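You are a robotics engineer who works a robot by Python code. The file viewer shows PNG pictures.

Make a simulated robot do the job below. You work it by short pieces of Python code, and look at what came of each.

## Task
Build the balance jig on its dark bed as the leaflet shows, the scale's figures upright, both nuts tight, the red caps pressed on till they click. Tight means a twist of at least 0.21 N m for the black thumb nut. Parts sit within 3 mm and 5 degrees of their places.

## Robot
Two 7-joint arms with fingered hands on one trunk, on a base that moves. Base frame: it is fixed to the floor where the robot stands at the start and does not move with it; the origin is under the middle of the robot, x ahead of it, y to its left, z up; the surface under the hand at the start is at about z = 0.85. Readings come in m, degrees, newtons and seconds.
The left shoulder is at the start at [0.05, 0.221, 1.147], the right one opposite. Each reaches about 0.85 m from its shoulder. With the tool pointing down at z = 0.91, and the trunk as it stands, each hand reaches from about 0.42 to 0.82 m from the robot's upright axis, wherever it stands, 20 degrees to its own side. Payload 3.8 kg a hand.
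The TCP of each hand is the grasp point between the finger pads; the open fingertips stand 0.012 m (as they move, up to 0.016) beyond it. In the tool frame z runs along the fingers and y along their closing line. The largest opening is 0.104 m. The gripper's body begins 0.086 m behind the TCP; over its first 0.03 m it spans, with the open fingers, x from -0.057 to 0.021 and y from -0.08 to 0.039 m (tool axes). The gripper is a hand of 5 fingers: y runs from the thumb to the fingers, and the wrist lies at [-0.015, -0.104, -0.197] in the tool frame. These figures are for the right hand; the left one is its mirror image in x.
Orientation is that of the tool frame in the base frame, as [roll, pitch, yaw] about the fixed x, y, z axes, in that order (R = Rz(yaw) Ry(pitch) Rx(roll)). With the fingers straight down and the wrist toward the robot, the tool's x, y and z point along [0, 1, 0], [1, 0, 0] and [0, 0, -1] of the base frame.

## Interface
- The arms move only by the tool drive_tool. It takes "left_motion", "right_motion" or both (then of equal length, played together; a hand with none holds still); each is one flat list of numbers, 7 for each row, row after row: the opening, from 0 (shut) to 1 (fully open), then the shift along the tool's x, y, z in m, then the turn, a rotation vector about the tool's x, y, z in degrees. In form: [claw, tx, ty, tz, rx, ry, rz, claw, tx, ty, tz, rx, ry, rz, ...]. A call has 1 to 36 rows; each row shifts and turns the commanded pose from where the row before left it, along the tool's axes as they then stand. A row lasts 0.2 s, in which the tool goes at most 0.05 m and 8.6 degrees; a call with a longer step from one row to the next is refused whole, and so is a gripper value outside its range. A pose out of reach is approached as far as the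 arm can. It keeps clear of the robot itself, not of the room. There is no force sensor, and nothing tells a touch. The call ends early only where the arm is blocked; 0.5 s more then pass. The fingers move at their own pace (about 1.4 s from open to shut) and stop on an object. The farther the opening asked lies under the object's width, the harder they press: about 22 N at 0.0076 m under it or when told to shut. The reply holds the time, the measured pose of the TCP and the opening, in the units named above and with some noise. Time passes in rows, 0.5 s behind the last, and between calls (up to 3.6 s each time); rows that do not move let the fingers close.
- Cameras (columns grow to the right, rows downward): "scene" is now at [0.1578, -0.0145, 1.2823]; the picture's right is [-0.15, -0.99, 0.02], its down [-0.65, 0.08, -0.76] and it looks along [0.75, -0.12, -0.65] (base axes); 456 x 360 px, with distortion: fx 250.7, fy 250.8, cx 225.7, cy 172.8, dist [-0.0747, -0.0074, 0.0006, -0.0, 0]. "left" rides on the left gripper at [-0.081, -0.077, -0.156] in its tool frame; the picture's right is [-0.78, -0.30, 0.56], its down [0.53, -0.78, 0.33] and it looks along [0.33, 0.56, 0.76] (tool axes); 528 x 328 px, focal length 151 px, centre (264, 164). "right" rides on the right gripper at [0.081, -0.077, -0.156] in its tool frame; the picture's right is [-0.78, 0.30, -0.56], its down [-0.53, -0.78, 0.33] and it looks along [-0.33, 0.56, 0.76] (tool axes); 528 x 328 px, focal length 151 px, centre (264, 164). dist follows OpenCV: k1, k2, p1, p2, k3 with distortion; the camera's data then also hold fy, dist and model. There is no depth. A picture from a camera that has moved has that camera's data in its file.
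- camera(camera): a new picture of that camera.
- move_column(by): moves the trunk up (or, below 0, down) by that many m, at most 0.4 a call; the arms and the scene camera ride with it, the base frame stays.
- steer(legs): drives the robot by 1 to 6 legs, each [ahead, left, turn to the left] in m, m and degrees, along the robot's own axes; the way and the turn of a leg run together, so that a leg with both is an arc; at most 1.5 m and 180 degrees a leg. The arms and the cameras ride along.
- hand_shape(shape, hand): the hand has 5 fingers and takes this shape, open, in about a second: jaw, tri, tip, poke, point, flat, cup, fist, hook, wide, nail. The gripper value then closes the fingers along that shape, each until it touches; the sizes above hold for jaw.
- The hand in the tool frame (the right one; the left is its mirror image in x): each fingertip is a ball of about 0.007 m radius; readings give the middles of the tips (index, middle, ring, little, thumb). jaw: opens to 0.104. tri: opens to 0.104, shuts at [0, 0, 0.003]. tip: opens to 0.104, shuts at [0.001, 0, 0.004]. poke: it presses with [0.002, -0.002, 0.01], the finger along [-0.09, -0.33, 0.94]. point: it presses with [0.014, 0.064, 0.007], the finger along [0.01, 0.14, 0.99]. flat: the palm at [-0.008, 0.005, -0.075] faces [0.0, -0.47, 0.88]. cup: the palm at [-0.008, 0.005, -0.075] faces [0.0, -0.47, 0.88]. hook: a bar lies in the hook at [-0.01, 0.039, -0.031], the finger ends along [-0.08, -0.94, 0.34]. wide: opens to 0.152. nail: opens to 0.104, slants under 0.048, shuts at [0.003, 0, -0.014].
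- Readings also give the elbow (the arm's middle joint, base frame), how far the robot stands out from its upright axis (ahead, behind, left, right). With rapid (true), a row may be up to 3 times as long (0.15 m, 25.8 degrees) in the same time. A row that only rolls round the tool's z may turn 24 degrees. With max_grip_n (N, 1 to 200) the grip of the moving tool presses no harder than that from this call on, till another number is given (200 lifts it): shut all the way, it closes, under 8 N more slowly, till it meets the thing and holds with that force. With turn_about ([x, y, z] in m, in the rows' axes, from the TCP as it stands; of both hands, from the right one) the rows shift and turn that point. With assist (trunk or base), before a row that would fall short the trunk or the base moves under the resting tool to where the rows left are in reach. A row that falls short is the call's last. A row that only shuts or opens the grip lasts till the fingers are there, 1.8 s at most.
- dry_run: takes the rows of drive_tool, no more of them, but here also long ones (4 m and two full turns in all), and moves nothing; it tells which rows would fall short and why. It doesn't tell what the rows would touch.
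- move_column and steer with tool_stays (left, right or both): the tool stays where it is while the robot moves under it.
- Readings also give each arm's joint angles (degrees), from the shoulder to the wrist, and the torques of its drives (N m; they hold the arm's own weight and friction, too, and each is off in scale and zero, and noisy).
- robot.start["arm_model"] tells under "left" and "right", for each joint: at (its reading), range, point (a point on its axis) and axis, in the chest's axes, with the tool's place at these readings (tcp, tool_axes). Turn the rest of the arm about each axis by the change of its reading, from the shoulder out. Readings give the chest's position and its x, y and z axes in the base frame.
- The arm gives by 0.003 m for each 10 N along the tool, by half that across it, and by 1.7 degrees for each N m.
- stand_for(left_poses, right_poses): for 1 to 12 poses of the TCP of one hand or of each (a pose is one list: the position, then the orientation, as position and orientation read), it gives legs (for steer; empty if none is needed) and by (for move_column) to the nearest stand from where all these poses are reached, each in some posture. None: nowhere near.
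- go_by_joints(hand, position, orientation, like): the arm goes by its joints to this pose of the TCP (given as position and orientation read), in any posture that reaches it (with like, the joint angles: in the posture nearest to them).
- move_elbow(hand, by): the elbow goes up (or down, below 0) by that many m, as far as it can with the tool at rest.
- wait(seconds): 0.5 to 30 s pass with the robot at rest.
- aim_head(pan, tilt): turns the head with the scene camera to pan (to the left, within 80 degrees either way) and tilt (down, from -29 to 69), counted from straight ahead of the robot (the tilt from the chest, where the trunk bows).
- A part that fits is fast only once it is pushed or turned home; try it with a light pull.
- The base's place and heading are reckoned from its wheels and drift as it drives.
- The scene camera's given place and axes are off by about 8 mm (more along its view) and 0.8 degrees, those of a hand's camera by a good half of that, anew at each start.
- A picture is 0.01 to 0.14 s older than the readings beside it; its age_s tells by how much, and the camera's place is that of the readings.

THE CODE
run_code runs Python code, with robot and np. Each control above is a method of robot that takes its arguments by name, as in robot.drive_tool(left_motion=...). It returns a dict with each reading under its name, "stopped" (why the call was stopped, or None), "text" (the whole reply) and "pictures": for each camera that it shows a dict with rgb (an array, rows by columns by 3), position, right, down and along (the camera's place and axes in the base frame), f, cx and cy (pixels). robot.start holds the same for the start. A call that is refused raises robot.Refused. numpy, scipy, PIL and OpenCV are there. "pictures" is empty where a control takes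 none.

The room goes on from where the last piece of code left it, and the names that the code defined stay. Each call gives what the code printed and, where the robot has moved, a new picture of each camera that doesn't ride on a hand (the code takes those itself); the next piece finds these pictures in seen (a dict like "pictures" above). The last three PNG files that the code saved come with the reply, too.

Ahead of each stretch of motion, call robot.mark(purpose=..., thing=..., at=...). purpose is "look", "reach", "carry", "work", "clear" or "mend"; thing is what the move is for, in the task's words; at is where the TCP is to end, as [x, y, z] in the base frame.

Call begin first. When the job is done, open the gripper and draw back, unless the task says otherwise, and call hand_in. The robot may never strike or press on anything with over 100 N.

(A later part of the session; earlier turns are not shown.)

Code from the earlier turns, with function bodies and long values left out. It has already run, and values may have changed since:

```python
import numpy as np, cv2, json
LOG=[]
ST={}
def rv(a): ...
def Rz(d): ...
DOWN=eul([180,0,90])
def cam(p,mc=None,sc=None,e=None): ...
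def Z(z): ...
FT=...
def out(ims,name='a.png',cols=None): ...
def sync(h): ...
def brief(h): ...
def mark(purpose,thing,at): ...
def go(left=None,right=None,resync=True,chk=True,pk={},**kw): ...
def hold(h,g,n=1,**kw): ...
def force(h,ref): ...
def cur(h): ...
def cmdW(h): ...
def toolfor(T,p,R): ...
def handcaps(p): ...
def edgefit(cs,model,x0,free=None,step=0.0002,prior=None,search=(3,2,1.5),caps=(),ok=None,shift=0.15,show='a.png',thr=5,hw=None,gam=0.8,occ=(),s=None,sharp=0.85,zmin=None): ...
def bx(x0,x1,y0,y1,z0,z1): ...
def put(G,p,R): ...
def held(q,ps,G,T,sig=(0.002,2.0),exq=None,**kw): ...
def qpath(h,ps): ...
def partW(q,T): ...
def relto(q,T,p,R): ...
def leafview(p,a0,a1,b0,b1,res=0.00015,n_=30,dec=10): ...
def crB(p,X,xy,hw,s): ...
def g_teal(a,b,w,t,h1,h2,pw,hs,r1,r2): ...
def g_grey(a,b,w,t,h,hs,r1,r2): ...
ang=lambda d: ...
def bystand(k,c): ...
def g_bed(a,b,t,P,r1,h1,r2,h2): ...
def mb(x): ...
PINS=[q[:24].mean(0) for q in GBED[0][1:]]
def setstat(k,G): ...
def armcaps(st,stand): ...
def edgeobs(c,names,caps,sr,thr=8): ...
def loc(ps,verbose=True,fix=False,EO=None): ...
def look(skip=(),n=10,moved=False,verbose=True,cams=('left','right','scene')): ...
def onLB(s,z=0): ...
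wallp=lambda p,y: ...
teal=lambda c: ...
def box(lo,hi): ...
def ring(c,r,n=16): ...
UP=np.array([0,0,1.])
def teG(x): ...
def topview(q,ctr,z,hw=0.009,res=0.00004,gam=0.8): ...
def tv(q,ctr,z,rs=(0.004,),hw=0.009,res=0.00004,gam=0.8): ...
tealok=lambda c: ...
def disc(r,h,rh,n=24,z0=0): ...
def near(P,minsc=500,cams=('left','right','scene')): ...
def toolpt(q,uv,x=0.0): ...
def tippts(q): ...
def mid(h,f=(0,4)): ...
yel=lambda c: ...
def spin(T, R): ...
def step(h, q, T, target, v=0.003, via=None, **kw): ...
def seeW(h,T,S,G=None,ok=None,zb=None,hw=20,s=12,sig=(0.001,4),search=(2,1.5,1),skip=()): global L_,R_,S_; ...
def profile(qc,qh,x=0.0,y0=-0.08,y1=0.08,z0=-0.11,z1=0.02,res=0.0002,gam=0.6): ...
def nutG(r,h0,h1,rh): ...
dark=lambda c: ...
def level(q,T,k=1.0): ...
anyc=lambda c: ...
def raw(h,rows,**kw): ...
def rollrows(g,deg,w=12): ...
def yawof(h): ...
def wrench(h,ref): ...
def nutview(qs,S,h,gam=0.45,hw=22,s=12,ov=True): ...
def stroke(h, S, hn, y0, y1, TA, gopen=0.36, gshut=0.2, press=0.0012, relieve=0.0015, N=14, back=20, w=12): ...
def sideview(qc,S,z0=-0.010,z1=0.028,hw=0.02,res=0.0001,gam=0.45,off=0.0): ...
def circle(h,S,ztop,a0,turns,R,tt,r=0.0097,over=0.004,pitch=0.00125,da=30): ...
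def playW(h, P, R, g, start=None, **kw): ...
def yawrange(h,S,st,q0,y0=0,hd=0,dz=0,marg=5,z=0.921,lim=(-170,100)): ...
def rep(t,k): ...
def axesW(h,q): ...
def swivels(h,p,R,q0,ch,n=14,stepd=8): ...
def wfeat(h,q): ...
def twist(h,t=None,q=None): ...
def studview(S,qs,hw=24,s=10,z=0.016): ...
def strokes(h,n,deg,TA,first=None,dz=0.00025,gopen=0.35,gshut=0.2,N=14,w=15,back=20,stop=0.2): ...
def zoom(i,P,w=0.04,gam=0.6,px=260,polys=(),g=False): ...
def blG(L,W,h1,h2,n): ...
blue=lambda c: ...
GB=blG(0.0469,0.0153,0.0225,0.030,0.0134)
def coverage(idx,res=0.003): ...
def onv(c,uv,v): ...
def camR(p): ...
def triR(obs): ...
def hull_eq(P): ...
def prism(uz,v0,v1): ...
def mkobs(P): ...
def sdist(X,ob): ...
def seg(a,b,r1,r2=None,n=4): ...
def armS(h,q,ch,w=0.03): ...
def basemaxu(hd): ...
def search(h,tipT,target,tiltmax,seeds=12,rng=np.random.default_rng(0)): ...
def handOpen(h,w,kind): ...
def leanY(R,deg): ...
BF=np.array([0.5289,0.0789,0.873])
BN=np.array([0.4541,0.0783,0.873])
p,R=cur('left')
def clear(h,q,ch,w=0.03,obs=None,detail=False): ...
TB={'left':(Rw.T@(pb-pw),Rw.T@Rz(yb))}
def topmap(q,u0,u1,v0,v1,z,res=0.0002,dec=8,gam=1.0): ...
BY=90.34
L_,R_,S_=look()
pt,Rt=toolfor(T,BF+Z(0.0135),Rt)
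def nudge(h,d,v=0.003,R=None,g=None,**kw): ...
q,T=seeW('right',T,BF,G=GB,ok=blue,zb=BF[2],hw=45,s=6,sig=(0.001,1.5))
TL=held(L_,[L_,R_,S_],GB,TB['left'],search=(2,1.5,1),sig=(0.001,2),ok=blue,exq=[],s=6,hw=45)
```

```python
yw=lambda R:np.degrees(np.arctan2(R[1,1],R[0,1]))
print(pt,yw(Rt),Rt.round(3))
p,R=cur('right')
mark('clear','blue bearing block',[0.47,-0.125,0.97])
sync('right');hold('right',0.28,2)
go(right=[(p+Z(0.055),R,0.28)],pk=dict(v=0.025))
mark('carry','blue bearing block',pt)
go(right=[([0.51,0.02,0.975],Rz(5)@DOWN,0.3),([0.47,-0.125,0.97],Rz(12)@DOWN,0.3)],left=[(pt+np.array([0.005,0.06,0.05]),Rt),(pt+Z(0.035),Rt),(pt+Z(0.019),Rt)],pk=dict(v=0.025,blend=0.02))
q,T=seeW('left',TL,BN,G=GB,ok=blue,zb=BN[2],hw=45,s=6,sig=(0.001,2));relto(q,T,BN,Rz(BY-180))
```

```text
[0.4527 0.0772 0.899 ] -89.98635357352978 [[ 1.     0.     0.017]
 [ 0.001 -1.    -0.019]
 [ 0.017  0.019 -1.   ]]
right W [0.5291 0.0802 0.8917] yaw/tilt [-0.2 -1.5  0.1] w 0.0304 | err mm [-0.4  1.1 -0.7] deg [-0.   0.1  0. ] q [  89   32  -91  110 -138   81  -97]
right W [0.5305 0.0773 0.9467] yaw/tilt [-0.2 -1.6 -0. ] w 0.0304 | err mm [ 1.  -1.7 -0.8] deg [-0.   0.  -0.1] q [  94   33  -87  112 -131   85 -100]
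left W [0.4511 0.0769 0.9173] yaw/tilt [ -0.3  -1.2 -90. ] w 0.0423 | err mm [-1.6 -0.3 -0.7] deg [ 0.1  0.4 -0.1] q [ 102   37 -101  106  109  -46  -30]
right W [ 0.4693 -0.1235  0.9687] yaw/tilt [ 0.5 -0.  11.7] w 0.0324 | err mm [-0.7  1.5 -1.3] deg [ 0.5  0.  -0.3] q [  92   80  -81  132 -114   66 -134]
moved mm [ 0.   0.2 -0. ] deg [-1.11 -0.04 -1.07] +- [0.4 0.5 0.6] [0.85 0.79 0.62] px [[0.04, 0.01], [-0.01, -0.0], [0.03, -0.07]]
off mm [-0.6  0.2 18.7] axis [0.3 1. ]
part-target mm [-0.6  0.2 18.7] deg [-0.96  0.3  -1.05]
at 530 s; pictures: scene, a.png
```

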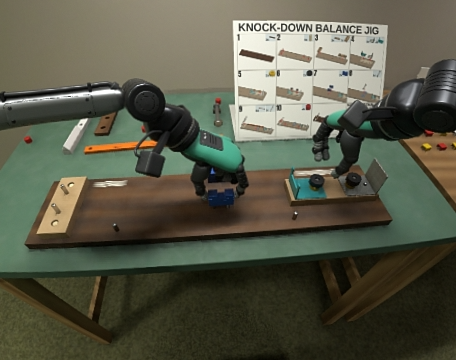

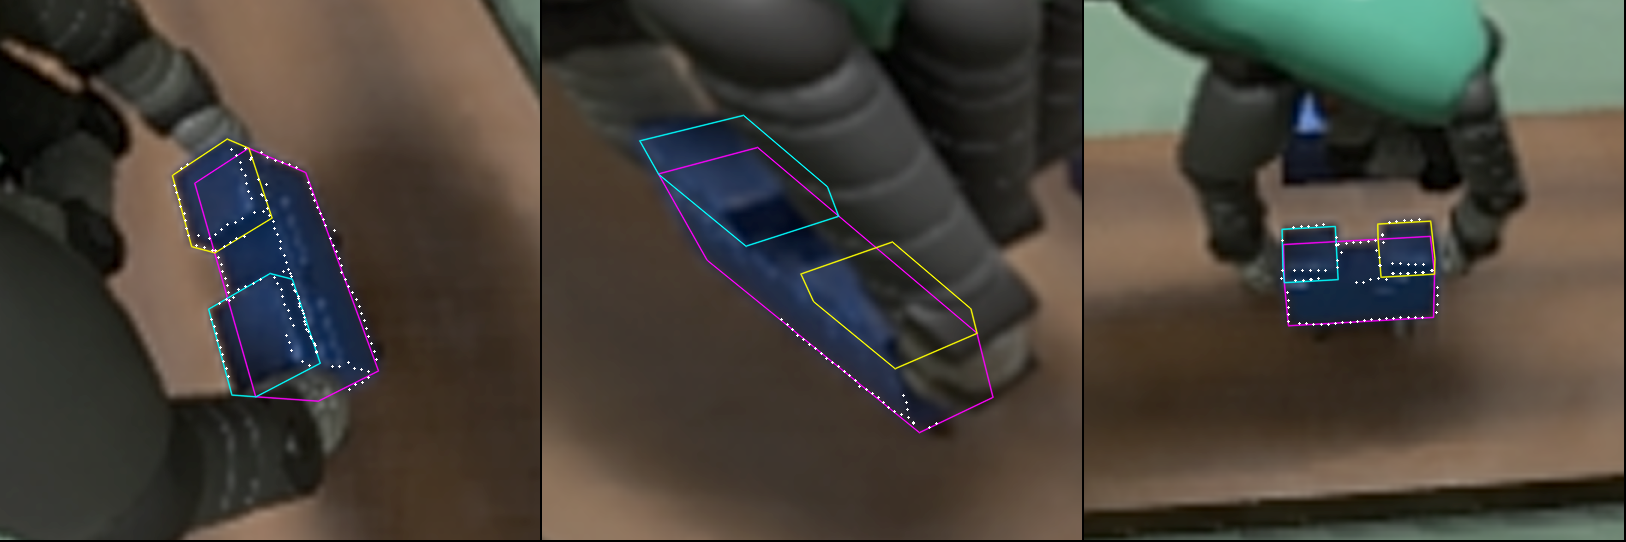

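```python
mark('work','blue bearing block',pt)
nudge('left',(0.6,-0.2,-5.2),R=rv(np.radians([0.5,-0.2,0.7])))
q,T=seeW('left',T,BN,G=GB,ok=blue,zb=BN[2],hw=45,s=6,sig=(0.001,1.5));relto(q,T,BN,Rz(BY-180))
```

```text
left W [0.4526 0.0767 0.9115] yaw/tilt [  0.6  -1.3 -89.4] w 0.0423 | err mm [-1.8 -0.6 -1.6] deg [ 0.2  0.  -0.2] q [ 102   37 -102  106  107  -45  -29]
F [ 1.2 -2.  -0.6]
left W [0.4526 0.0767 0.9115] yaw/tilt [  0.6  -1.3 -89.4] w 0.0423 | err mm [-1.8 -0.6 -1.6] deg [ 0.2  0.  -0.2] q [ 102   37 -102  106  107  -45  -29]
moved mm [-0.1  0.1  0. ] deg [-0.01  0.15 -0.23] +- [0.4 0.4 0.5] [0.81 0.76 0.58] px [[0.02, 0.01], [-0.01, 0.0], [0.03, -0.05]]
off mm [ 0.  -0.3 12.7] axis [-0.1  0.5]
part-target mm [ 0.  -0.3 12.7] deg [-0.51 -0.15 -0.79]
at 532 s; pictures: scene, a.png
```

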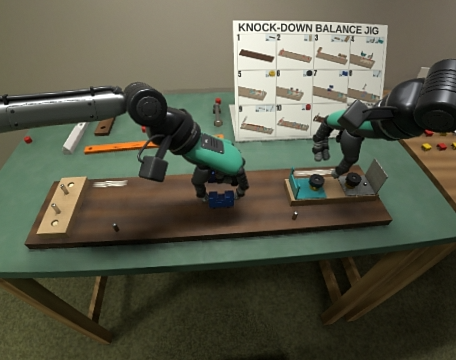

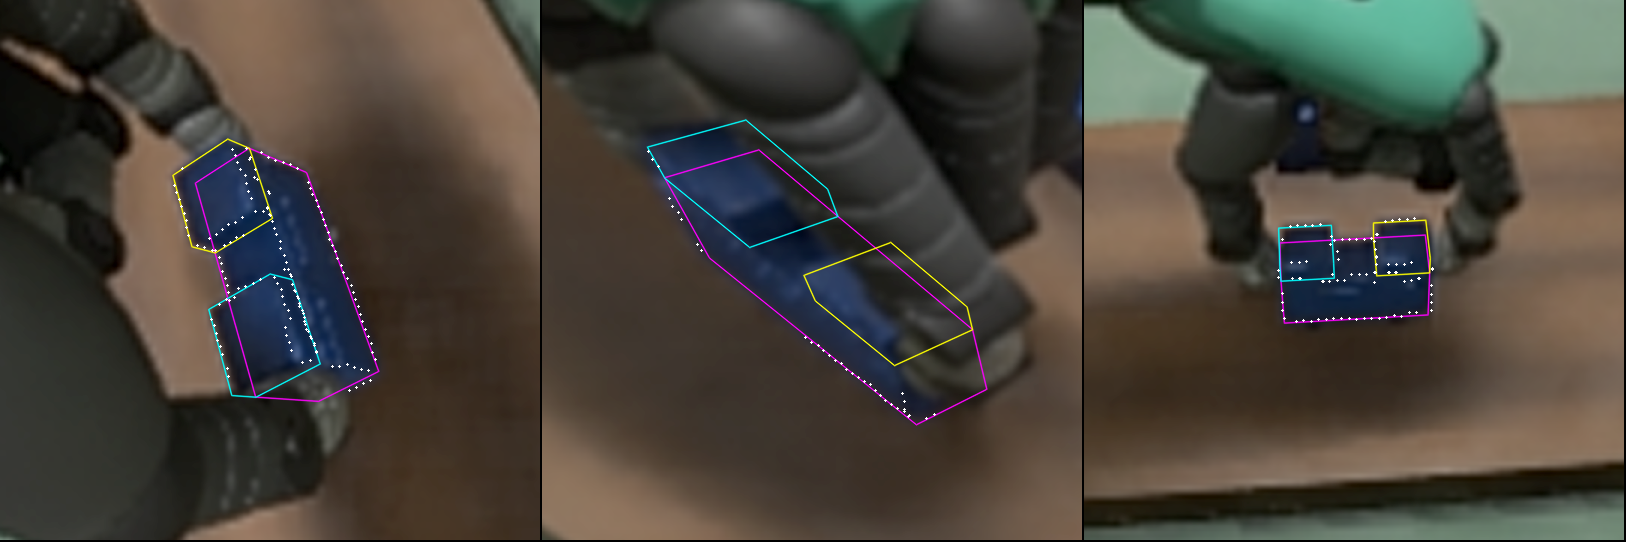

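```python
nudge('left',(0.2,0.2,-4.8),v=0.0025,R=rv(np.radians([0,0,0.4])))
q,T=seeW('left',T,BN,G=GB,ok=blue,zb=BN[2],hw=45,s=6,sig=(0.001,1.5));relto(q,T,BN,Rz(BY-180))
a,A=partW(q,T)
if a[2]-BN[2]<0.0095 and abs(A[:2,2]).max()<0.04:
    nudge('left',(0,0,-(a[2]-BN[2])*1e3-1.5),v=0.004)
    q,T=seeW('left',T,BN,G=GB,ok=blue,zb=BN[2],hw=45,s=6,sig=(0.001,1.5));relto(q,T,BN,Rz(BY-180))
```

```text
left W [0.4538 0.0763 0.9074] yaw/tilt [  0.7  -1.3 -88.9] w 0.0423 | err mm [-0.9 -0.9 -1.2] deg [ 0.3 -0.  -0.1] q [ 102   37 -102  106  106  -45  -28]
F [-1.1  0.5  0.5]
left W [0.4538 0.0763 0.9074] yaw/tilt [  0.7  -1.3 -88.9] w 0.0423 | err mm [-0.9 -0.9 -1.2] deg [ 0.3 -0.  -0.1] q [ 102   37 -102  106  106  -45  -28]
moved mm [-0.   0.1  0. ] deg [ 0.04 -0.46 -0.  ] +- [0.4 0.4 0.6] [0.84 0.76 0.58] px [[-0.01, 0.0], [-0.0, -0.01], [0.0, 0.02]]
off mm [ 0.2 -0.5  8.6] axis [-0.6  0.4]
part-target mm [ 0.2 -0.5  8.6] deg [-0.44 -0.57 -0.28]
left W [0.4516 0.0756 0.8973] yaw/tilt [  0.6  -1.4 -89. ] w 0.0425 | err mm [-2.2 -1.3 -1.3] deg [ 0.2 -0.1 -0.1] q [ 101   36 -103  106  105  -44  -28]
F [-1.6  1.4 -0.6]
left W [0.4516 0.0756 0.8973] yaw/tilt [  0.6  -1.4 -89. ] w 0.0425 | err mm [-2.2 -1.3 -1.3] deg [ 0.2 -0.1 -0.1] q [ 101   36 -103  106  105  -44  -28]
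moved mm [ 0.6 -0.1  0.4] deg [-0.31 -0.86 -0.14] +- [0.4 0.4 0.6] [0.82 0.68 0.58] px [[-0.01, 0.0], [-0.0, -0.0], [0.01, -0.02]]
off mm [ 0.5 -1.3 -1. ] axis [-1.6  0.8]
part-target mm [ 0.5 -1.3 -1. ] deg [-0.81 -1.64 -0.4 ]
at 533 s; pictures: scene, a.png
```

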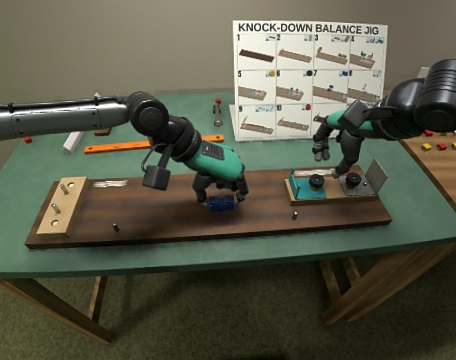

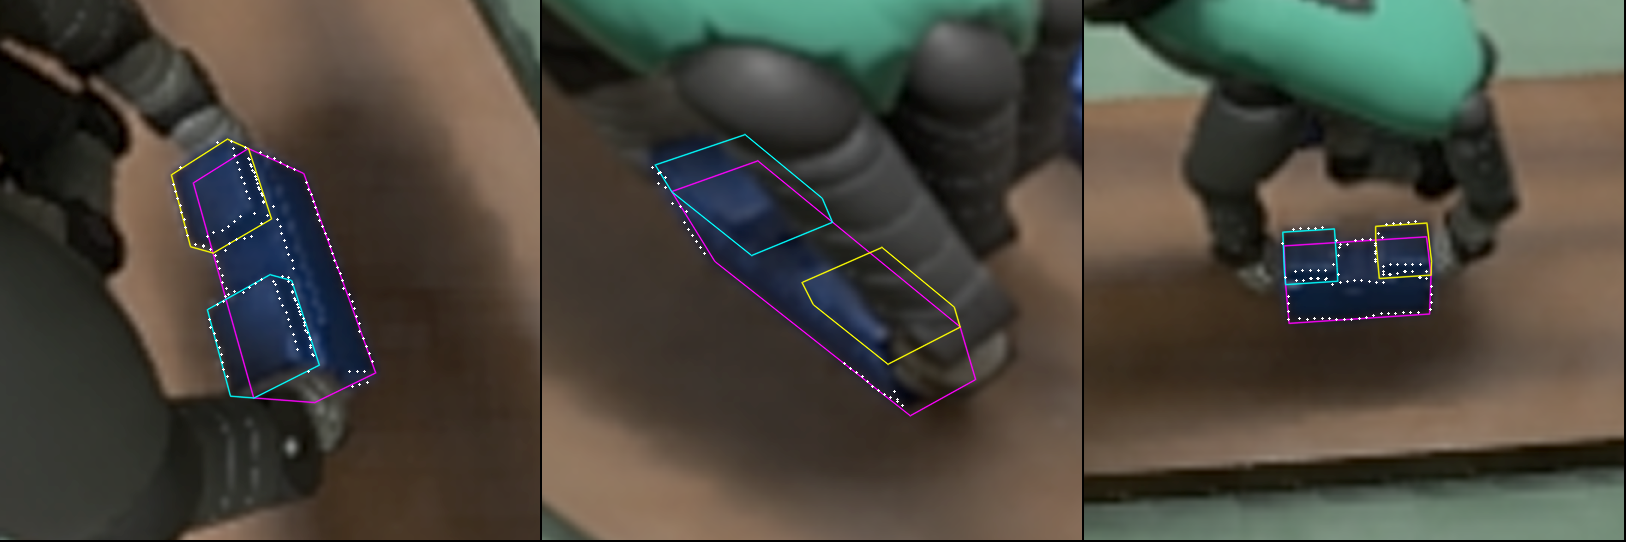

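```python
TB['left']=T
P=np.array([0.81,0.067,0.87])
r=near(P,0.5);print(r)
```

```text
[(0, 0, 'scene', 323), (1, 0, 'left', 439), (2, 0, 'right', 260), (3, 0, 'right', 623), (4, 0, 'scene', 323), (5, 0, 'right', 290), (6, 0, 'left', 460), (7, 0, 'scene', 324), (9, 1, 'scene', 401), (10, 1, 'left', 571), (11, 1, 'right', 349), (13, 1, 'scene', 401), (14, 1, 'right', 349), (17, 1, 'right', 349), (18, 1, 'scene', 400), (20, 1, 'right', 349), (21, 1, 'scene', 400), (24, 1, 'right', 349), (25, 1, 'scene', 400), (27, 1, 'right', 501), (28, 1, 'scene', 401), (30, 1, 'right', 541), (32, 2, 'right', 342), (33, 2, 'scene', 338), (35, 2, 'right', 342), (36, 2, 'scene', 338), (38, 2, 'right', 342), (39, 2, 'scene', 338), (41, 2, 'scene', 338), (42, 2, 'right', 342), (44, 2, 'scene', 338), (45, 2, 'right', 341), (47, 2, 'scene', 337), (48, 2, 'right', 340), (50, 2, 'scene', 338), (51, 2, 'right', 343), (53, 3, 'scene', 338), (54, 3, 'right', 342), (56, 3, 'right', 341), (57, 3, 'scene', 338), (58, 4, 'left', 452), (59, 4, 'right', 342), (60, 4, 'scene', 338), (61, 5, 'left', 452), (62, 5, 'right', 426), (63, 5, 'scene', 338), (64, 5, 'right', 446), (65, 5, 'scene', 338), (66, 6, 'left', 452), (67, 6, 'right', 352), (68, 6, 'scene', 337), (70, 7, 'right', 453), (71, 7, 'scene', 438), (73, 8, 'right', 452), (74, 8, 'scene', 437), (76, 9, 'right', 452), (77, 9, 'scene', 438), (80, 10, 'scene', 438), (81, 10, 'right', 426), (83, 11, 'right', 357), (84, 11, 'scene', 321), (87, 12, 'scene', 320), (90, 12, 'scene', 321), (91, 13, 'left', 361), (92, 13, 'right', 342), (93, 13, 'scene', 320), (95, 14, 'right', 430), (96, 14, 'scene', 418), (98, 15, 'right', 430), (99, 15, 'scene', 419), (101, 16, 'right', 430), (102, 16, 'scene', 419), (106, 17, 'right', 430), (107, 17, 'scene', 418), (109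, 18, 'right', 431), (110, 18, 'scene', 418), (113, 19, 'right', 431), (114, 19, 'scene', 419), (116, 20, 'right', 430), (117, 20, 'scene', 419), (118, 21, 'left', 298), (119, 21, 'right', 365), (120, 21, 'scene', 382), (121, 22, 'left', 330), (122, 22, 'right', 365), (123, 22, 'scene', 383), (124, 23, 'left', 345), (125, 23, 'right', 365), (126, 23, 'scene', 382), (127, 24, 'left', 263), (128, 24, 'right', 365), (129, 24, 'scene', 382), (130, 25, 'left', 251), (131, 25, 'right', 365), (132, 25, 'scene', 383), (133, 26, 'left', 323), (135, 26, 'scene', 325), (136, 27, 'left', 317), (138, 27, 'scene', 326), (139, 28, 'left', 333), (141, 28, 'scene', 326), (142, 29, 'left', 357), (144, 29, 'scene', 325), (146, 29, 'scene', 325), (147, 30, 'left', 357), (149, 30, 'scene', 326), (150, 31, 'left', 621), (151, 31, 'right', 477), (152, 31, 'scene', 404), (153, 32, 'left', 980), (154, 32, 'right', 477), (155, 32, 'scene', 404), (156, 33, 'left', 864), (157, 33, 'right', 477), (158, 33, 'scene', 404), (159, 34, 'left', 401), (161, 34, 'scene', 331), (164, 35, 'scene', 330), (167, 36, 'scene', 330), (171, 37, 'scene', 330), (174, 38, 'scene', 330), (177, 39, 'scene', 330), (180, 40, 'scene', 339), (183, 41, 'scene', 339), (186, 42, 'scene', 338), (189, 43, 'scene', 339), (192, 44, 'scene', 338), (195, 45, 'scene', 338), (198, 46, 'scene', 338), (201, 47, 'scene', 338), (204, 48, 'scene', 338), (205, 49, 'left', 391), (207, 49, 'scene', 338), (209, 50, 'right', 568), (210, 50, 'scene', 338), (212, 51, 'right', 833), (213, 51, 'scene', 339), (215, 52, 'right', 833), (216, 52, 'scene', 339), (217, 53, 'left', 349), (218, 53, 'right', 475), (219, 53, 'scene', 339), (220, 54, 'left', 349), (221, 54, 'right', 482), (222, 54, 'scene', 339), (223, 55, 'left', 349), (224, 55, 'right', 486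), (225, 55, 'scene', 339), (226, 56, 'left', 349), (228, 56, 'scene', 339), (229, 57, 'left', 349), (230, 57, 'right', 608), (231, 57, 'scene', 338), (232, 58, 'left', 349), (234, 58, 'scene', 338), (235, 59, 'left', 356), (237, 59, 'scene', 338), (238, 60, 'left', 333), (240, 60, 'scene', 338), (241, 61, 'left', 336), (243, 61, 'scene', 338), (244, 62, 'left', 346), (246, 62, 'scene', 339), (249, 63, 'scene', 339), (252, 64, 'scene', 339), (253, 65, 'left', 345), (254, 65, 'right', 345), (255, 65, 'scene', 338), (256, 66, 'left', 344), (257, 66, 'right', 348), (258, 66, 'scene', 338), (259, 67, 'left', 344), (260, 67, 'right', 352), (261, 67, 'scene', 338), (262, 68, 'left', 344), (263, 68, 'right', 354), (264, 68, 'scene', 338), (265, 69, 'left', 344), (266, 69, 'right', 355), (267, 69, 'scene', 338), (268, 70, 'left', 344), (270, 70, 'scene', 339), (271, 71, 'left', 344), (273, 71, 'scene', 339), (274, 72, 'left', 345), (276, 72, 'scene', 338), (277, 73, 'left', 344), (278, 73, 'right', 380), (279, 73, 'scene', 337), (280, 74, 'left', 343), (281, 74, 'right', 398), (282, 74, 'scene', 337), (283, 75, 'left', 344), (284, 75, 'right', 345), (285, 75, 'scene', 338), (286, 76, 'left', 345), (288, 76, 'scene', 338), (289, 77, 'left', 345), (291, 77, 'scene', 338), (292, 78, 'left', 345), (294, 78, 'scene', 339), (295, 79, 'left', 344), (297, 79, 'scene', 340), (298, 80, 'left', 345), (299, 80, 'right', 378), (300, 80, 'scene', 340), (301, 81, 'left', 344), (303, 81, 'scene', 338), (304, 82, 'left', 344), (306, 82, 'scene', 339), (307, 83, 'left', 344), (309, 83, 'scene', 339), (312, 84, 'scene', 338), (315, 85, 'scene', 338), (318, 86, 'scene', 338), (321, 87, 'scene', 338), (322, 88, 'left', 330), (324, 88, 'scene', 339), (327, 89, 'scene', 338), (330, 90, 'scene', 338),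 (331, 91, 'left', 468), (333, 91, 'scene', 339), (336, 92, 'scene', 339), (339, 93, 'scene', 339), (340, 94, 'left', 730), (341, 94, 'right', 424), (342, 94, 'scene', 392), (343, 94, 'left', 730), (344, 94, 'right', 424), (345, 94, 'scene', 392), (346, 94, 'left', 727), (347, 94, 'right', 425), (348, 94, 'scene', 392), (349, 95, 'left', 1078), (350, 95, 'right', 425), (351, 95, 'scene', 392), (352, 96, 'left', 1287), (353, 96, 'right', 425), (354, 96, 'scene', 392), (355, 97, 'left', 405), (356, 97, 'right', 753), (357, 97, 'scene', 391), (358, 98, 'left', 405), (359, 98, 'right', 876), (360, 98, 'scene', 391), (361, 99, 'left', 320), (362, 99, 'right', 398), (363, 99, 'scene', 334), (364, 100, 'left', 307), (365, 100, 'right', 403), (366, 100, 'scene', 335), (367, 101, 'left', 307), (368, 101, 'right', 403), (369, 101, 'scene', 335), (370, 102, 'left', 307), (371, 102, 'right', 404), (372, 102, 'scene', 335), (373, 103, 'left', 307), (374, 103, 'right', 410), (375, 103, 'scene', 335), (376, 104, 'left', 306), (377, 104, 'right', 417), (378, 104, 'scene', 335), (379, 105, 'left', 440), (380, 105, 'right', 357), (381, 105, 'scene', 333), (382, 106, 'left', 441), (383, 106, 'right', 357), (384, 106, 'scene', 333), (385, 107, 'left', 443), (386, 107, 'right', 357), (387, 107, 'scene', 333), (388, 108, 'left', 452), (389, 108, 'right', 357), (390, 108, 'scene', 333)]
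at 533 s; pictures: none, as the robot has not moved
```

```python
ids=[150,153,156,340,349,352,356,359]
out([zoom(i,P,w=0.075,px=200,gam=0.8) for i in ids],'a.png',cols=4)
```

```text
at 533 s; pictures: a.png
```

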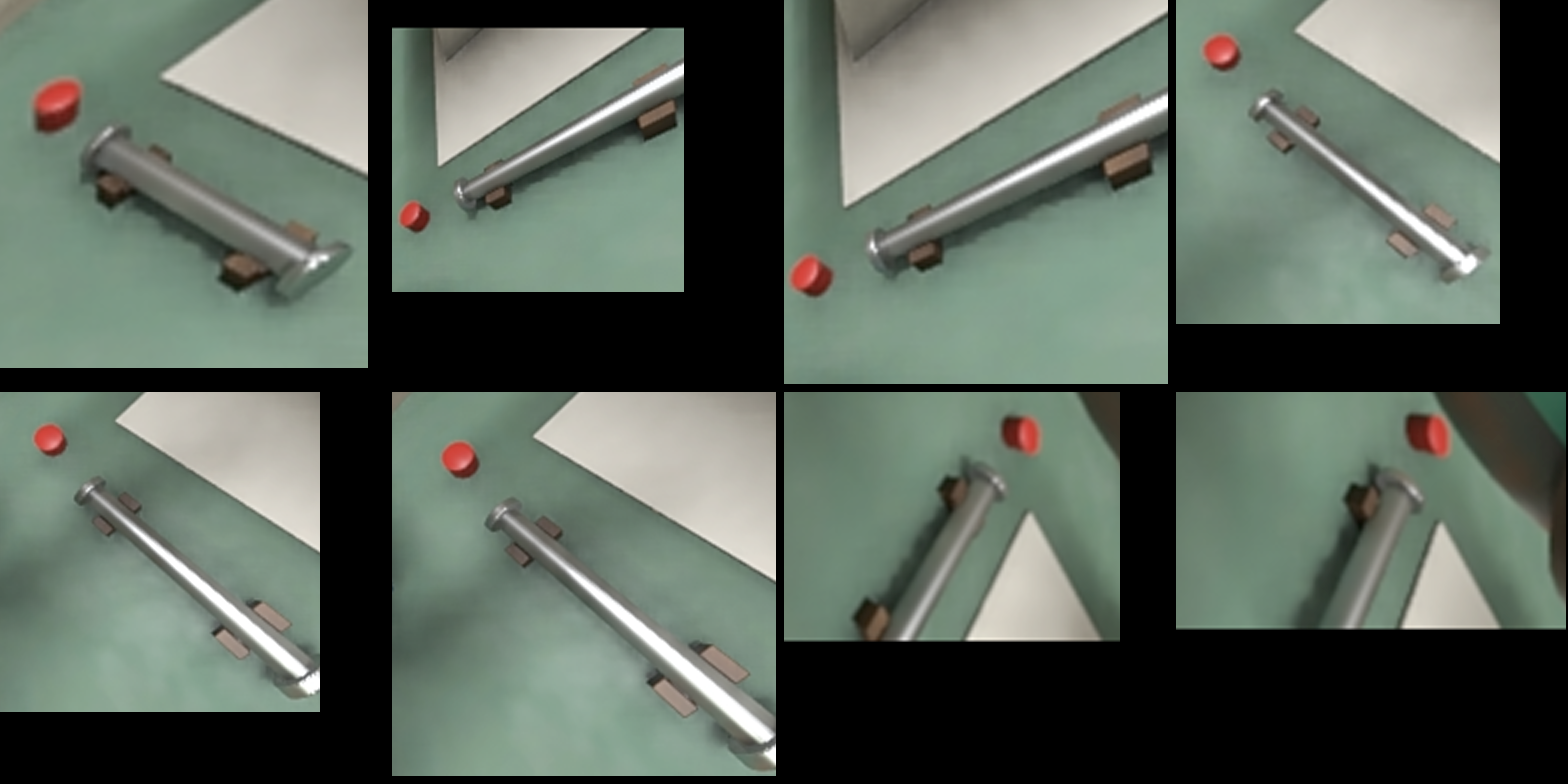

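```python
def cylx(x0,x1,r,n=20):
    a=np.linspace(0,2*np.pi,n,endpoint=False);return np.vstack([np.c_[np.full(n,x),r*np.cos(a),r*np.sin(a)] for x in(x0,x1)])
def axleG(L,r,Rf,t): return ([cylx(-L/2+t,L/2-t,r),cylx(-L/2,-L/2+t,Rf),cylx(L/2-t,L/2,Rf)],[])
out([topmap(LOG[i],0.72,0.91,0.02,0.11,0.862,res=0.00025) for i in (340,349,352,153)],'b.png')
green=lambda c:(c[:,1]>c[:,0]*1.12)&(c[:,1]>c[:,2]*1.03)
ps=[LOG[i] for i in (150,153,340,349,352,356)]
x,sd=edgefit([cam(p) for p in ps],lambda x:put(axleG(*x[4:8]),x[:3],Rz(x[3])),[0.812,0.067,0.862,0,0.112,0.0055,0.01,0.004],step=[2e-4]*3+[.15]+[2e-4]*4,search=(5,3,2,1.5),ok=green,shift=0.6)
print(x.round(4),sd.round(4),edgefit.D.round(1))
```

```text
[0.8066 0.0664 0.8641 0.3033 0.0993 0.006  0.0099 0.0025] [0.0002 0.0003 0.0005 0.0952 0.0004 0.     0.0001 0.0002] [[-0.1  0. ]
 [ 0.1 -0.1]
 [ 0.6  0.3]
 [-0.4 -0.2]
 [-0.2 -0. ]
 [ 0.4  0.2]]
at 533 s; pictures: b.png, a.png
```

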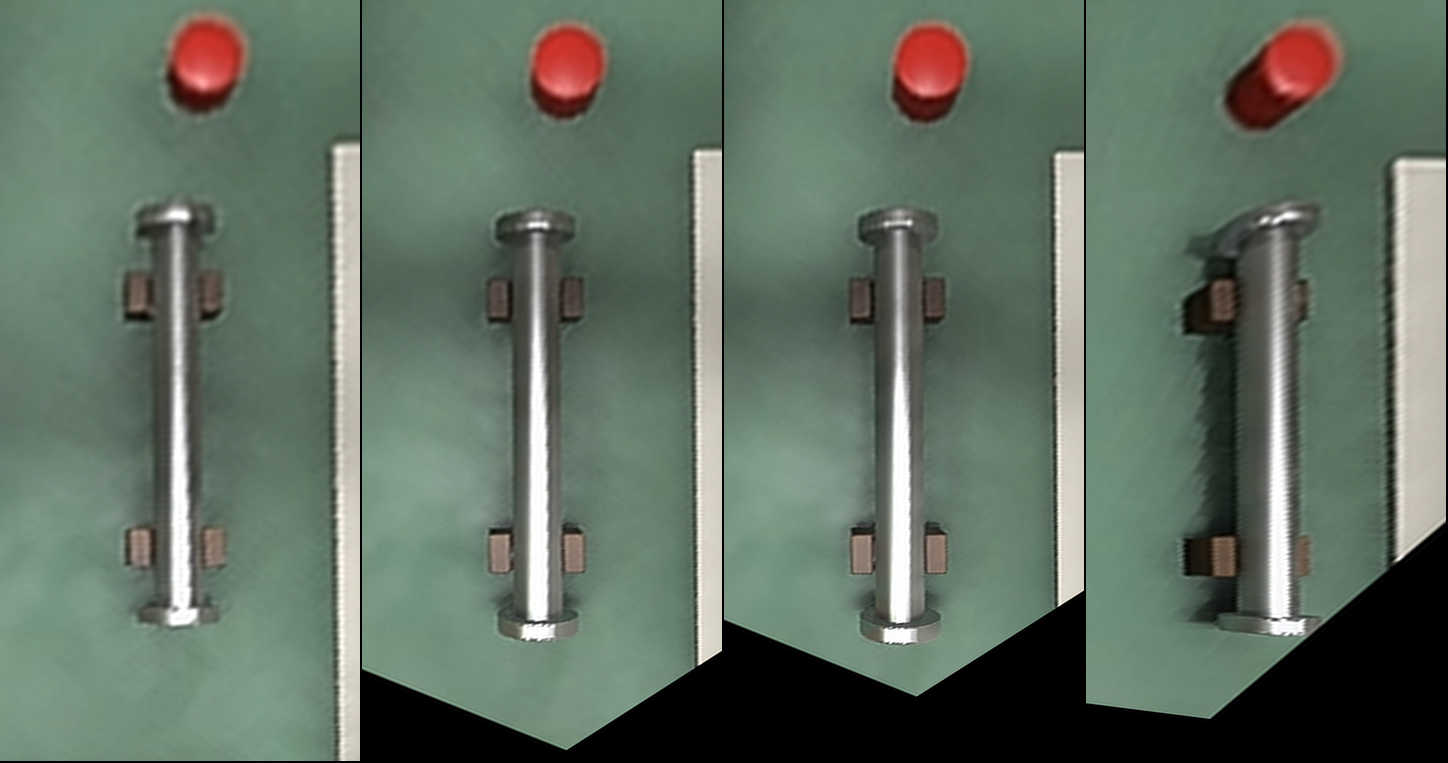

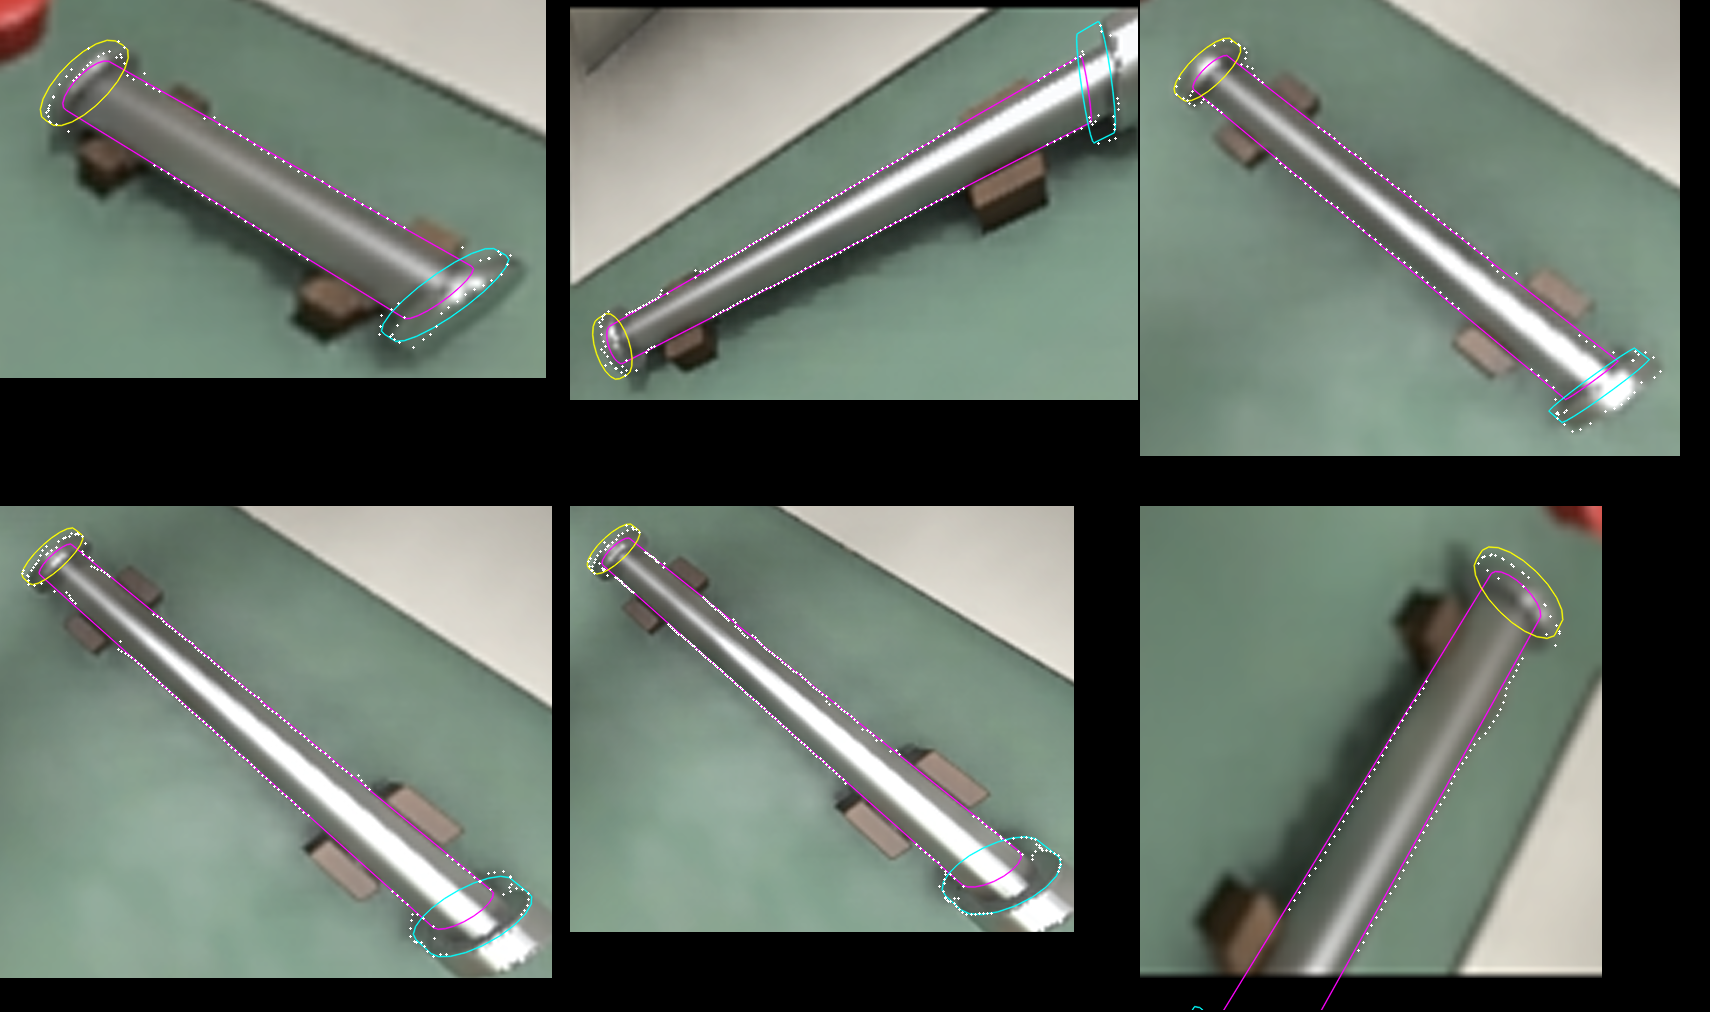

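```python
x,sd=edgefit([cam(p) for p in ps],lambda x:put(axleG(*x[4:8]),x[:3],Rz(x[3])),[0.8035,0.0662,0.863,0.2,0.104,0.006,0.01,0.004],step=[2e-4]*3+[.15]+[2e-4]*4,search=(2.5,2,1.5),ok=green,shift=0.6)
print(x.round(4),sd.round(4),edgefit.D.round(1))
AXp=x[:3].copy();AXy=x[3];AXd=x[4:8].copy();GA=axleG(*AXd)
print([t for t in near(np.array([0.686,0.24,0.86]),650)])
print([t for t in near(np.array([0.81,0.467,0.86]),600)])
```

```text
[0.8033 0.0664 0.8633 0.341  0.1012 0.006  0.0099 0.0039] [0.0002 0.0003 0.0004 0.0843 0.0003 0.     0.0001 0.0001] [[ 0.  -0.3]
 [ 0.2 -0.7]
 [ 1.3  0.8]
 [-0.5 -0.3]
 [-0.4 -0.3]
 [ 0.9  0.3]]
[(94, 14, 'left', 679), (211, 51, 'left', 736), (214, 52, 'left', 736), (356, 97, 'right', 1121), (359, 98, 'right', 1439)]
[(12, 1, 'left', 714), (15, 1, 'left', 808), (16, 1, 'left', 809), (19, 1, 'left', 809), (22, 1, 'left', 761), (23, 1, 'left', 673), (27, 1, 'right', 637), (30, 1, 'right', 699), (72, 8, 'left', 834), (75, 9, 'left', 801), (79, 10, 'right', 736), (81, 10, 'right', 606), (97, 15, 'left', 874), (100, 16, 'left', 875), (103, 16, 'left', 1028), (105, 17, 'left', 788), (108, 18, 'left', 790), (111, 18, 'left', 960), (112, 19, 'left', 715), (115, 20, 'left', 711), (184, 42, 'left', 682), (356, 97, 'right', 680), (359, 98, 'right', 784)]
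at 533 s; pictures: a.png
```

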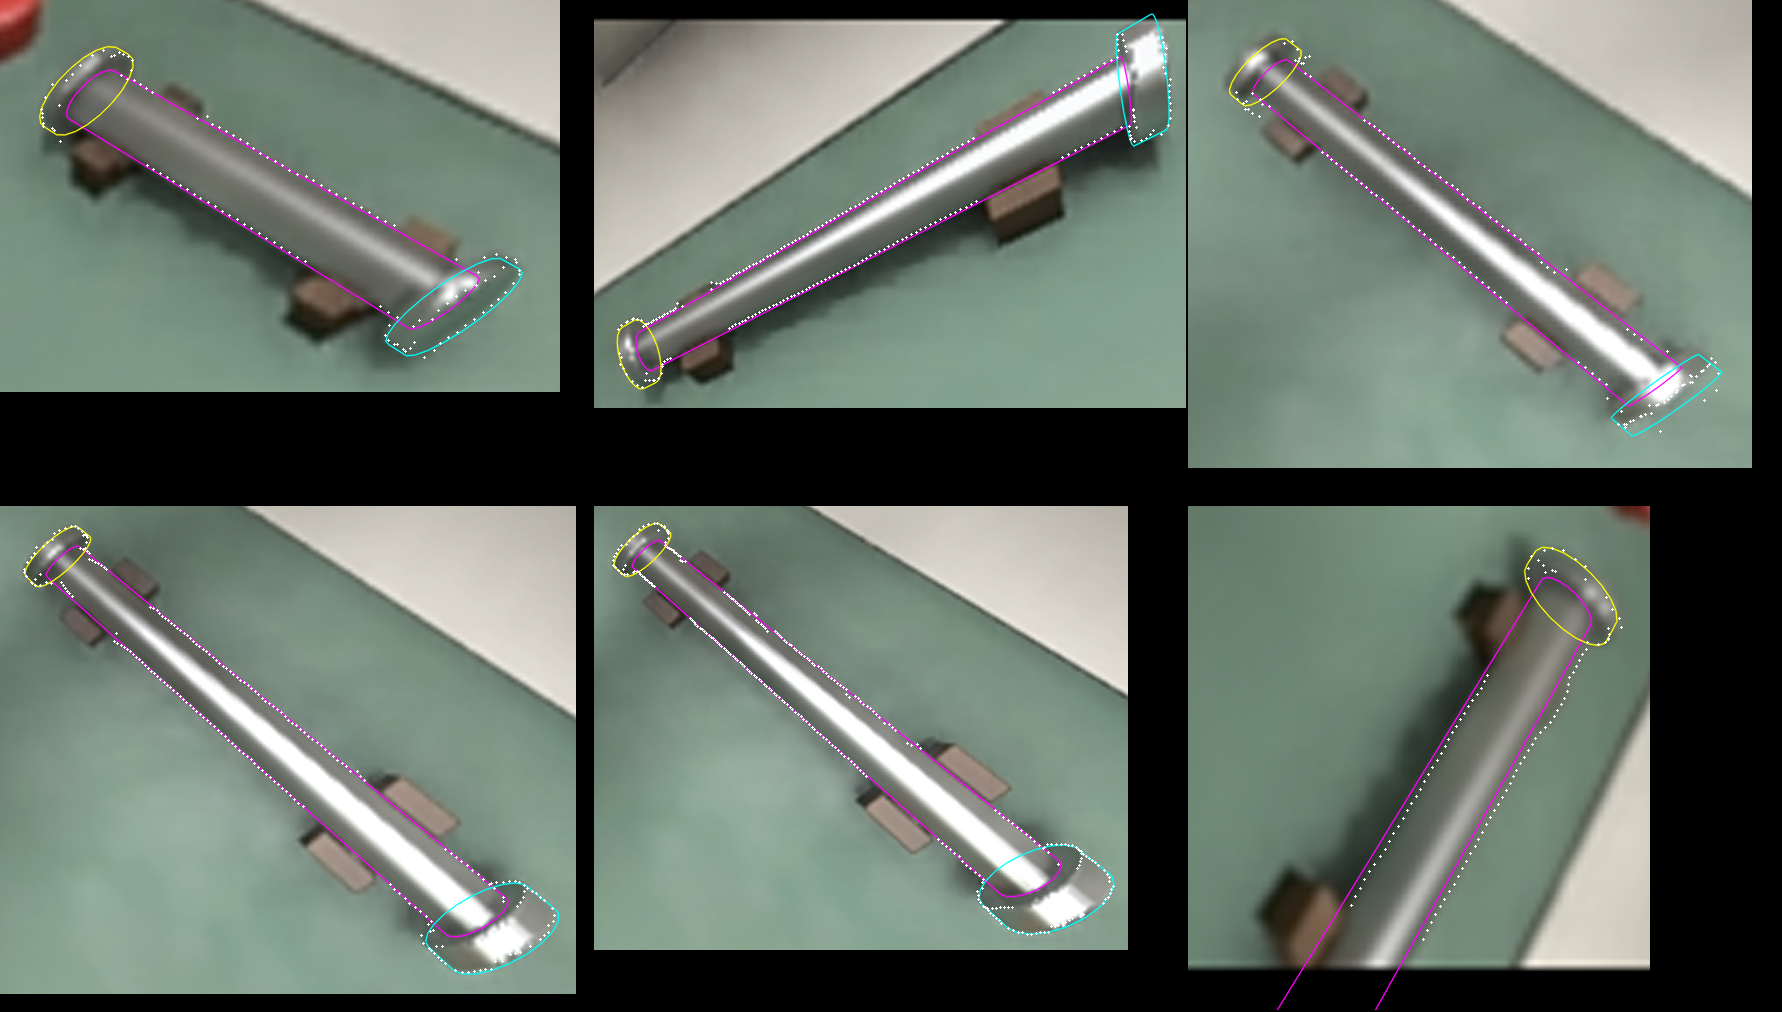

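```python
out([topmap(LOG[i],0.645,0.73,0.03,0.45,0.861,res=0.0003) for i in (356,359,211,94)],'a.png',cols=1)
out([topmap(LOG[i],0.65,0.97,0.43,0.51,0.865,res=0.0003) for i in (15,72,103,111,359)],'b.png')
```

```text
at 533 s; pictures: a.png, b.png
```

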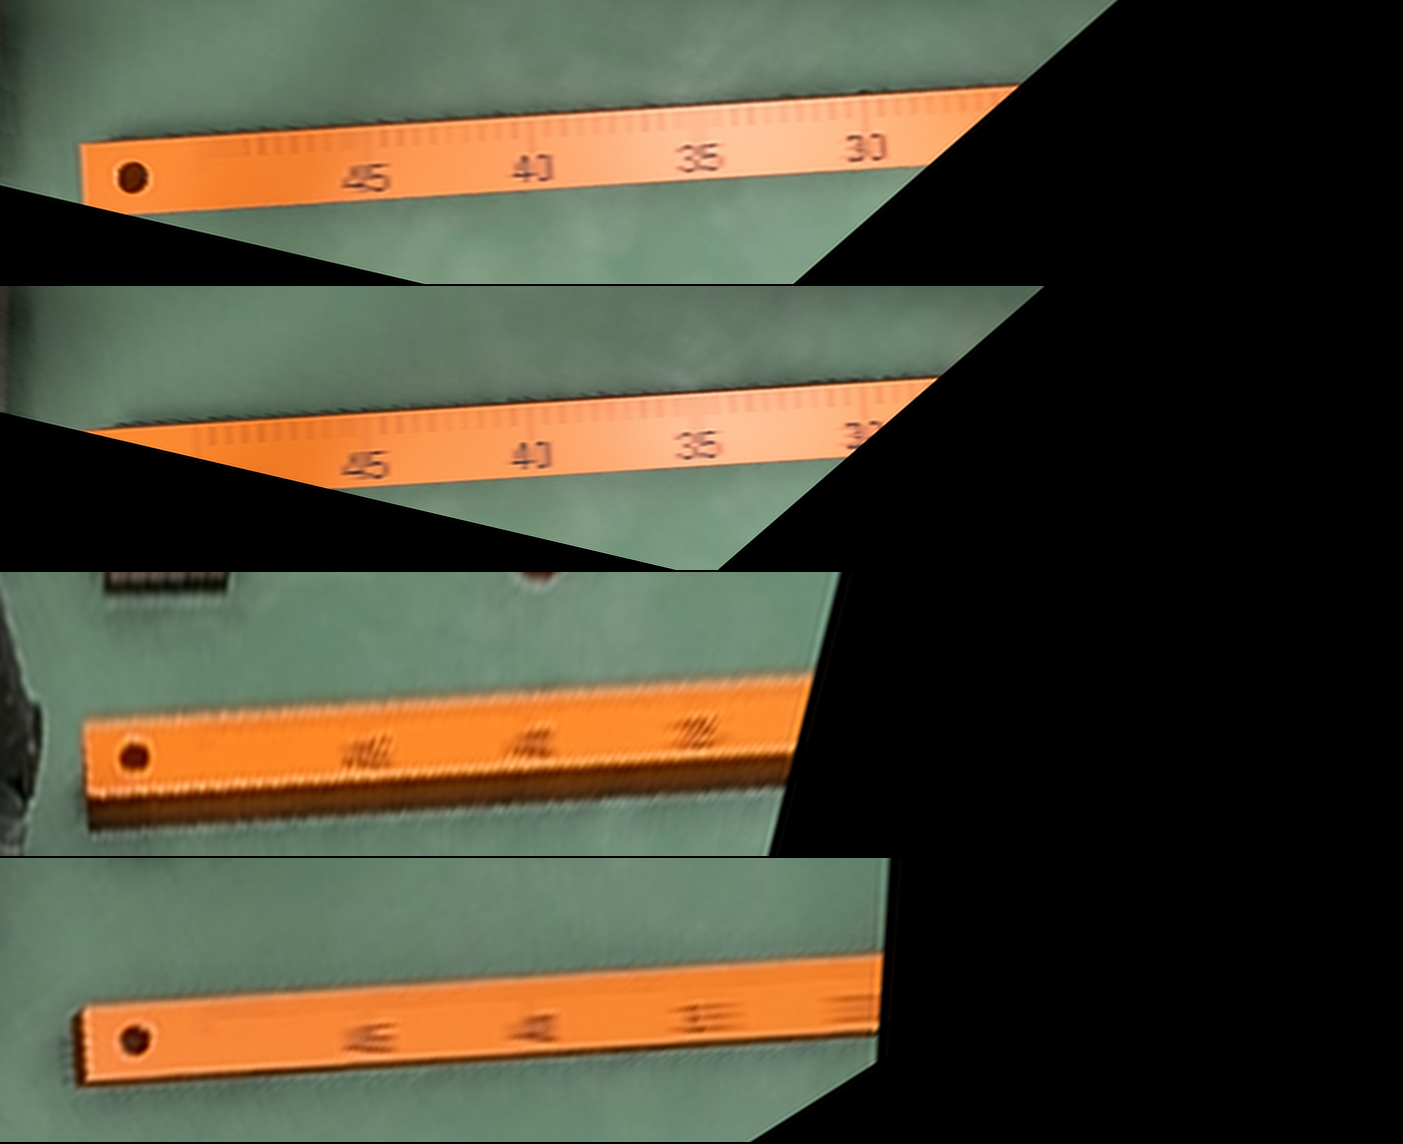

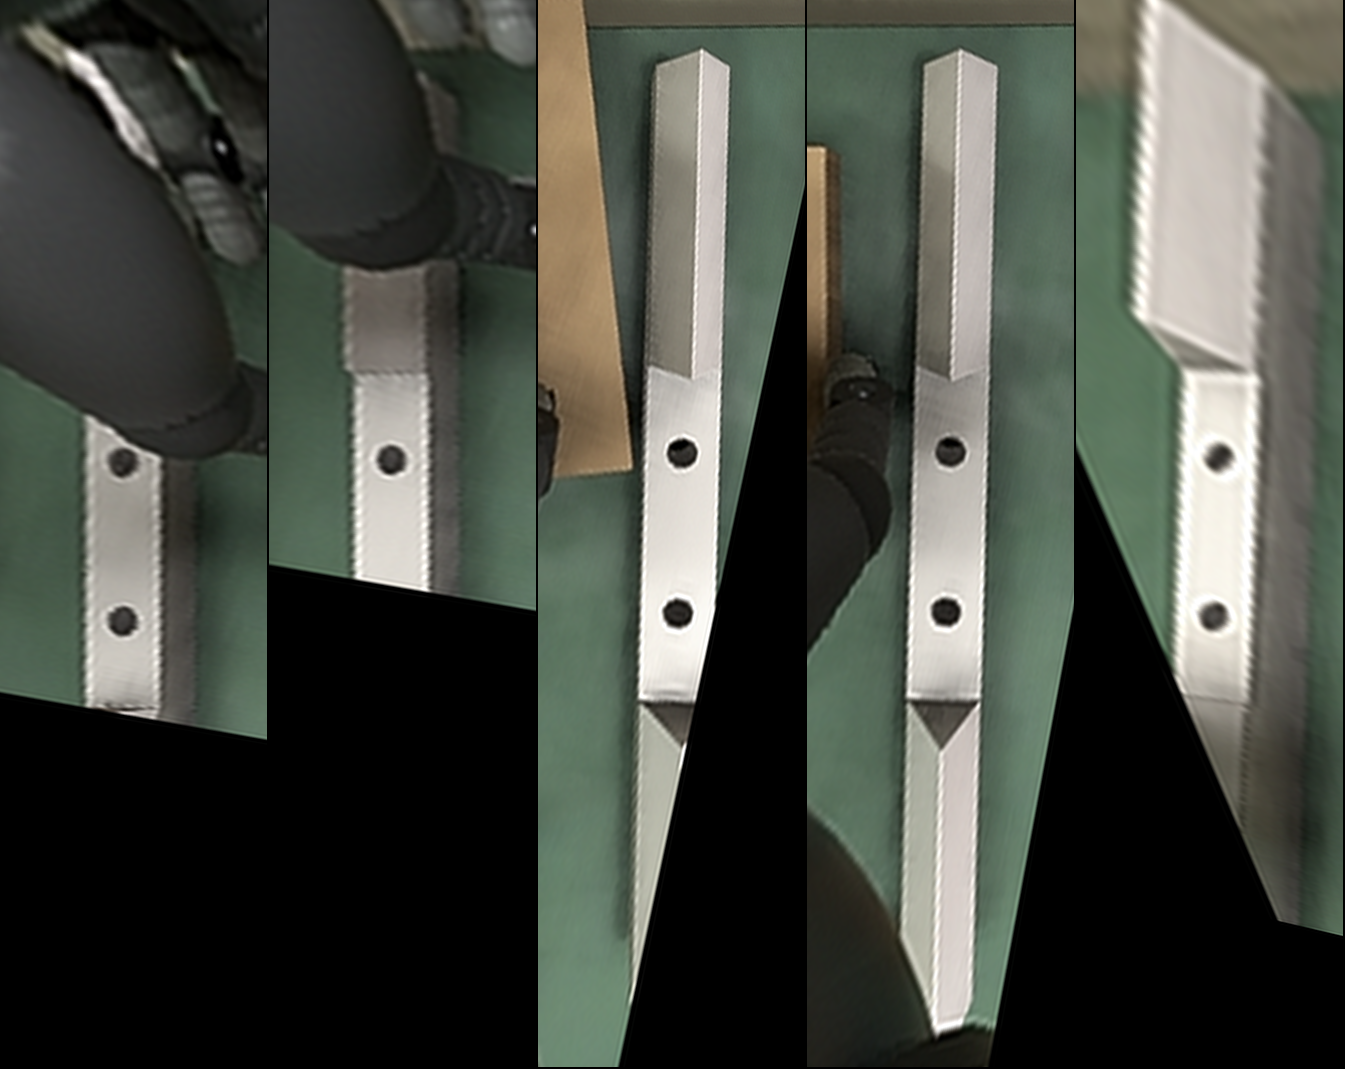

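```python
org=lambda c:(c[:,0]>c[:,2]*1.6)&(c[:,0]>c[:,1]*1.25)
def scaleG(L,w,h,d,rh): return ([bx(-L/2,L/2,-w/2,w/2,0,h)],[(ring([s*d/2,0,h],rh),UP) for s in(-1,1)])
a,b=FT['barL'][0],FT['barR'][0];c0=(a+b)/2;y0=np.degrees(np.arctan2(*(a-b)[1::-1]));print(c0,y0,np.linalg.norm(a-b),np.linalg.norm(PINS[0]-PINS[1]))
ps=[LOG[i] for i in (356,211,94,349,153,390)]
x,sd=edgefit([cam(p) for p in ps],lambda x:put(scaleG(*x[4:9]),x[:3],Rz(x[3])),[c0[0],c0[1],0.8515,y0,0.370,0.0225,0.0095,0.3388,0.0042],free=[0,1,3,4,5,6,7,8],step=[2e-4]*3+[.03]+[2e-4]*5,search=(3,2,1.5),ok=org,shift=0.5,caps=sum([handcaps(p) for p in ps if p['cam']!='scene'],[])[:0])
print(x.round(4),sd.round(4),edgefit.D.round(1));SCp=x[:3].copy();SCy=x[3];SCd=x[4:9].copy();GS=scaleG(*SCd)
def beamG(L,w,h,f,hr,d,rh):
    rid=lambda a,b:np.array([[x,y,z] for x in(a,b) for y,z in((-w/2,h-1e-4),(w/2,h-1e-4),(0,hr))])
    return ([bx(-L/2,L/2,-w/2,w/2,0,h),rid(-L/2,-f/2),rid(f/2,L/2)],[(ring([s*d/2,0,h],rh),UP) for s in(-1,1)])
wht=lambda c:(c[:,0]>c[:,1]*0.9)&(c[:,0]<c[:,2]*1.25)&(c.sum(1)>230)
ps=[LOG[i] for i in (103,111,359,356,79,390)]
x,sd=edgefit([cam(p) for p in ps],lambda x:put(beamG(*x[4:11]),x[:3],Rz(x[3])),[0.8104,0.4675,0.8515,-1.3,0.284,0.022,0.0135,0.1,0.0255,0.048,0.0043],free=[0,1,3,4,5,6,7,8,9,10],step=[2e-4]*3+[.03]+[2e-4]*7,search=(3,2,1.5),ok=wht,shift=0.5,show='b.png')
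print(x.round(4),sd.round(4),edgefit.D.round(1));BMp=x[:3].copy();BMy=x[3];BMd=x[4:11].copy();GM=beamG(*BMd)
```

```text
[0.6864 0.2404 0.8607] 93.6805181136138 0.3388251812144843 0.3385061370473286
[ 0.6875  0.2409  0.8515 93.5785  0.3698  0.022   0.0088  0.3395  0.0046] [0.0002 0.0005 0.013  0.0009 0.0001 0.0001 0.0009 0.0001] [[-0.9 -0.6]
 [ 0.9 -0.2]
 [ 1.1 -0.1]
 [ 0.   0. ]
 [-0.  -0. ]
 [ 0.1  0. ]]
[ 0.8098  0.4692  0.8515 -1.6312  0.2819  0.0222  0.0138  0.1008  0.0298  0.0483  0.0045] [0.0001 0.0001 0.0116 0.0002 0.     0.0001 0.0002 0.0001 0.0002 0.0001] [[ 0.9  2.3]
 [ 0.9  1.3]
 [-0.8  0.3]
 [-0.3  0.1]
 [-1.8 -0. ]
 [ 0.2  0.2]]
at 533 s; pictures: b.png
```

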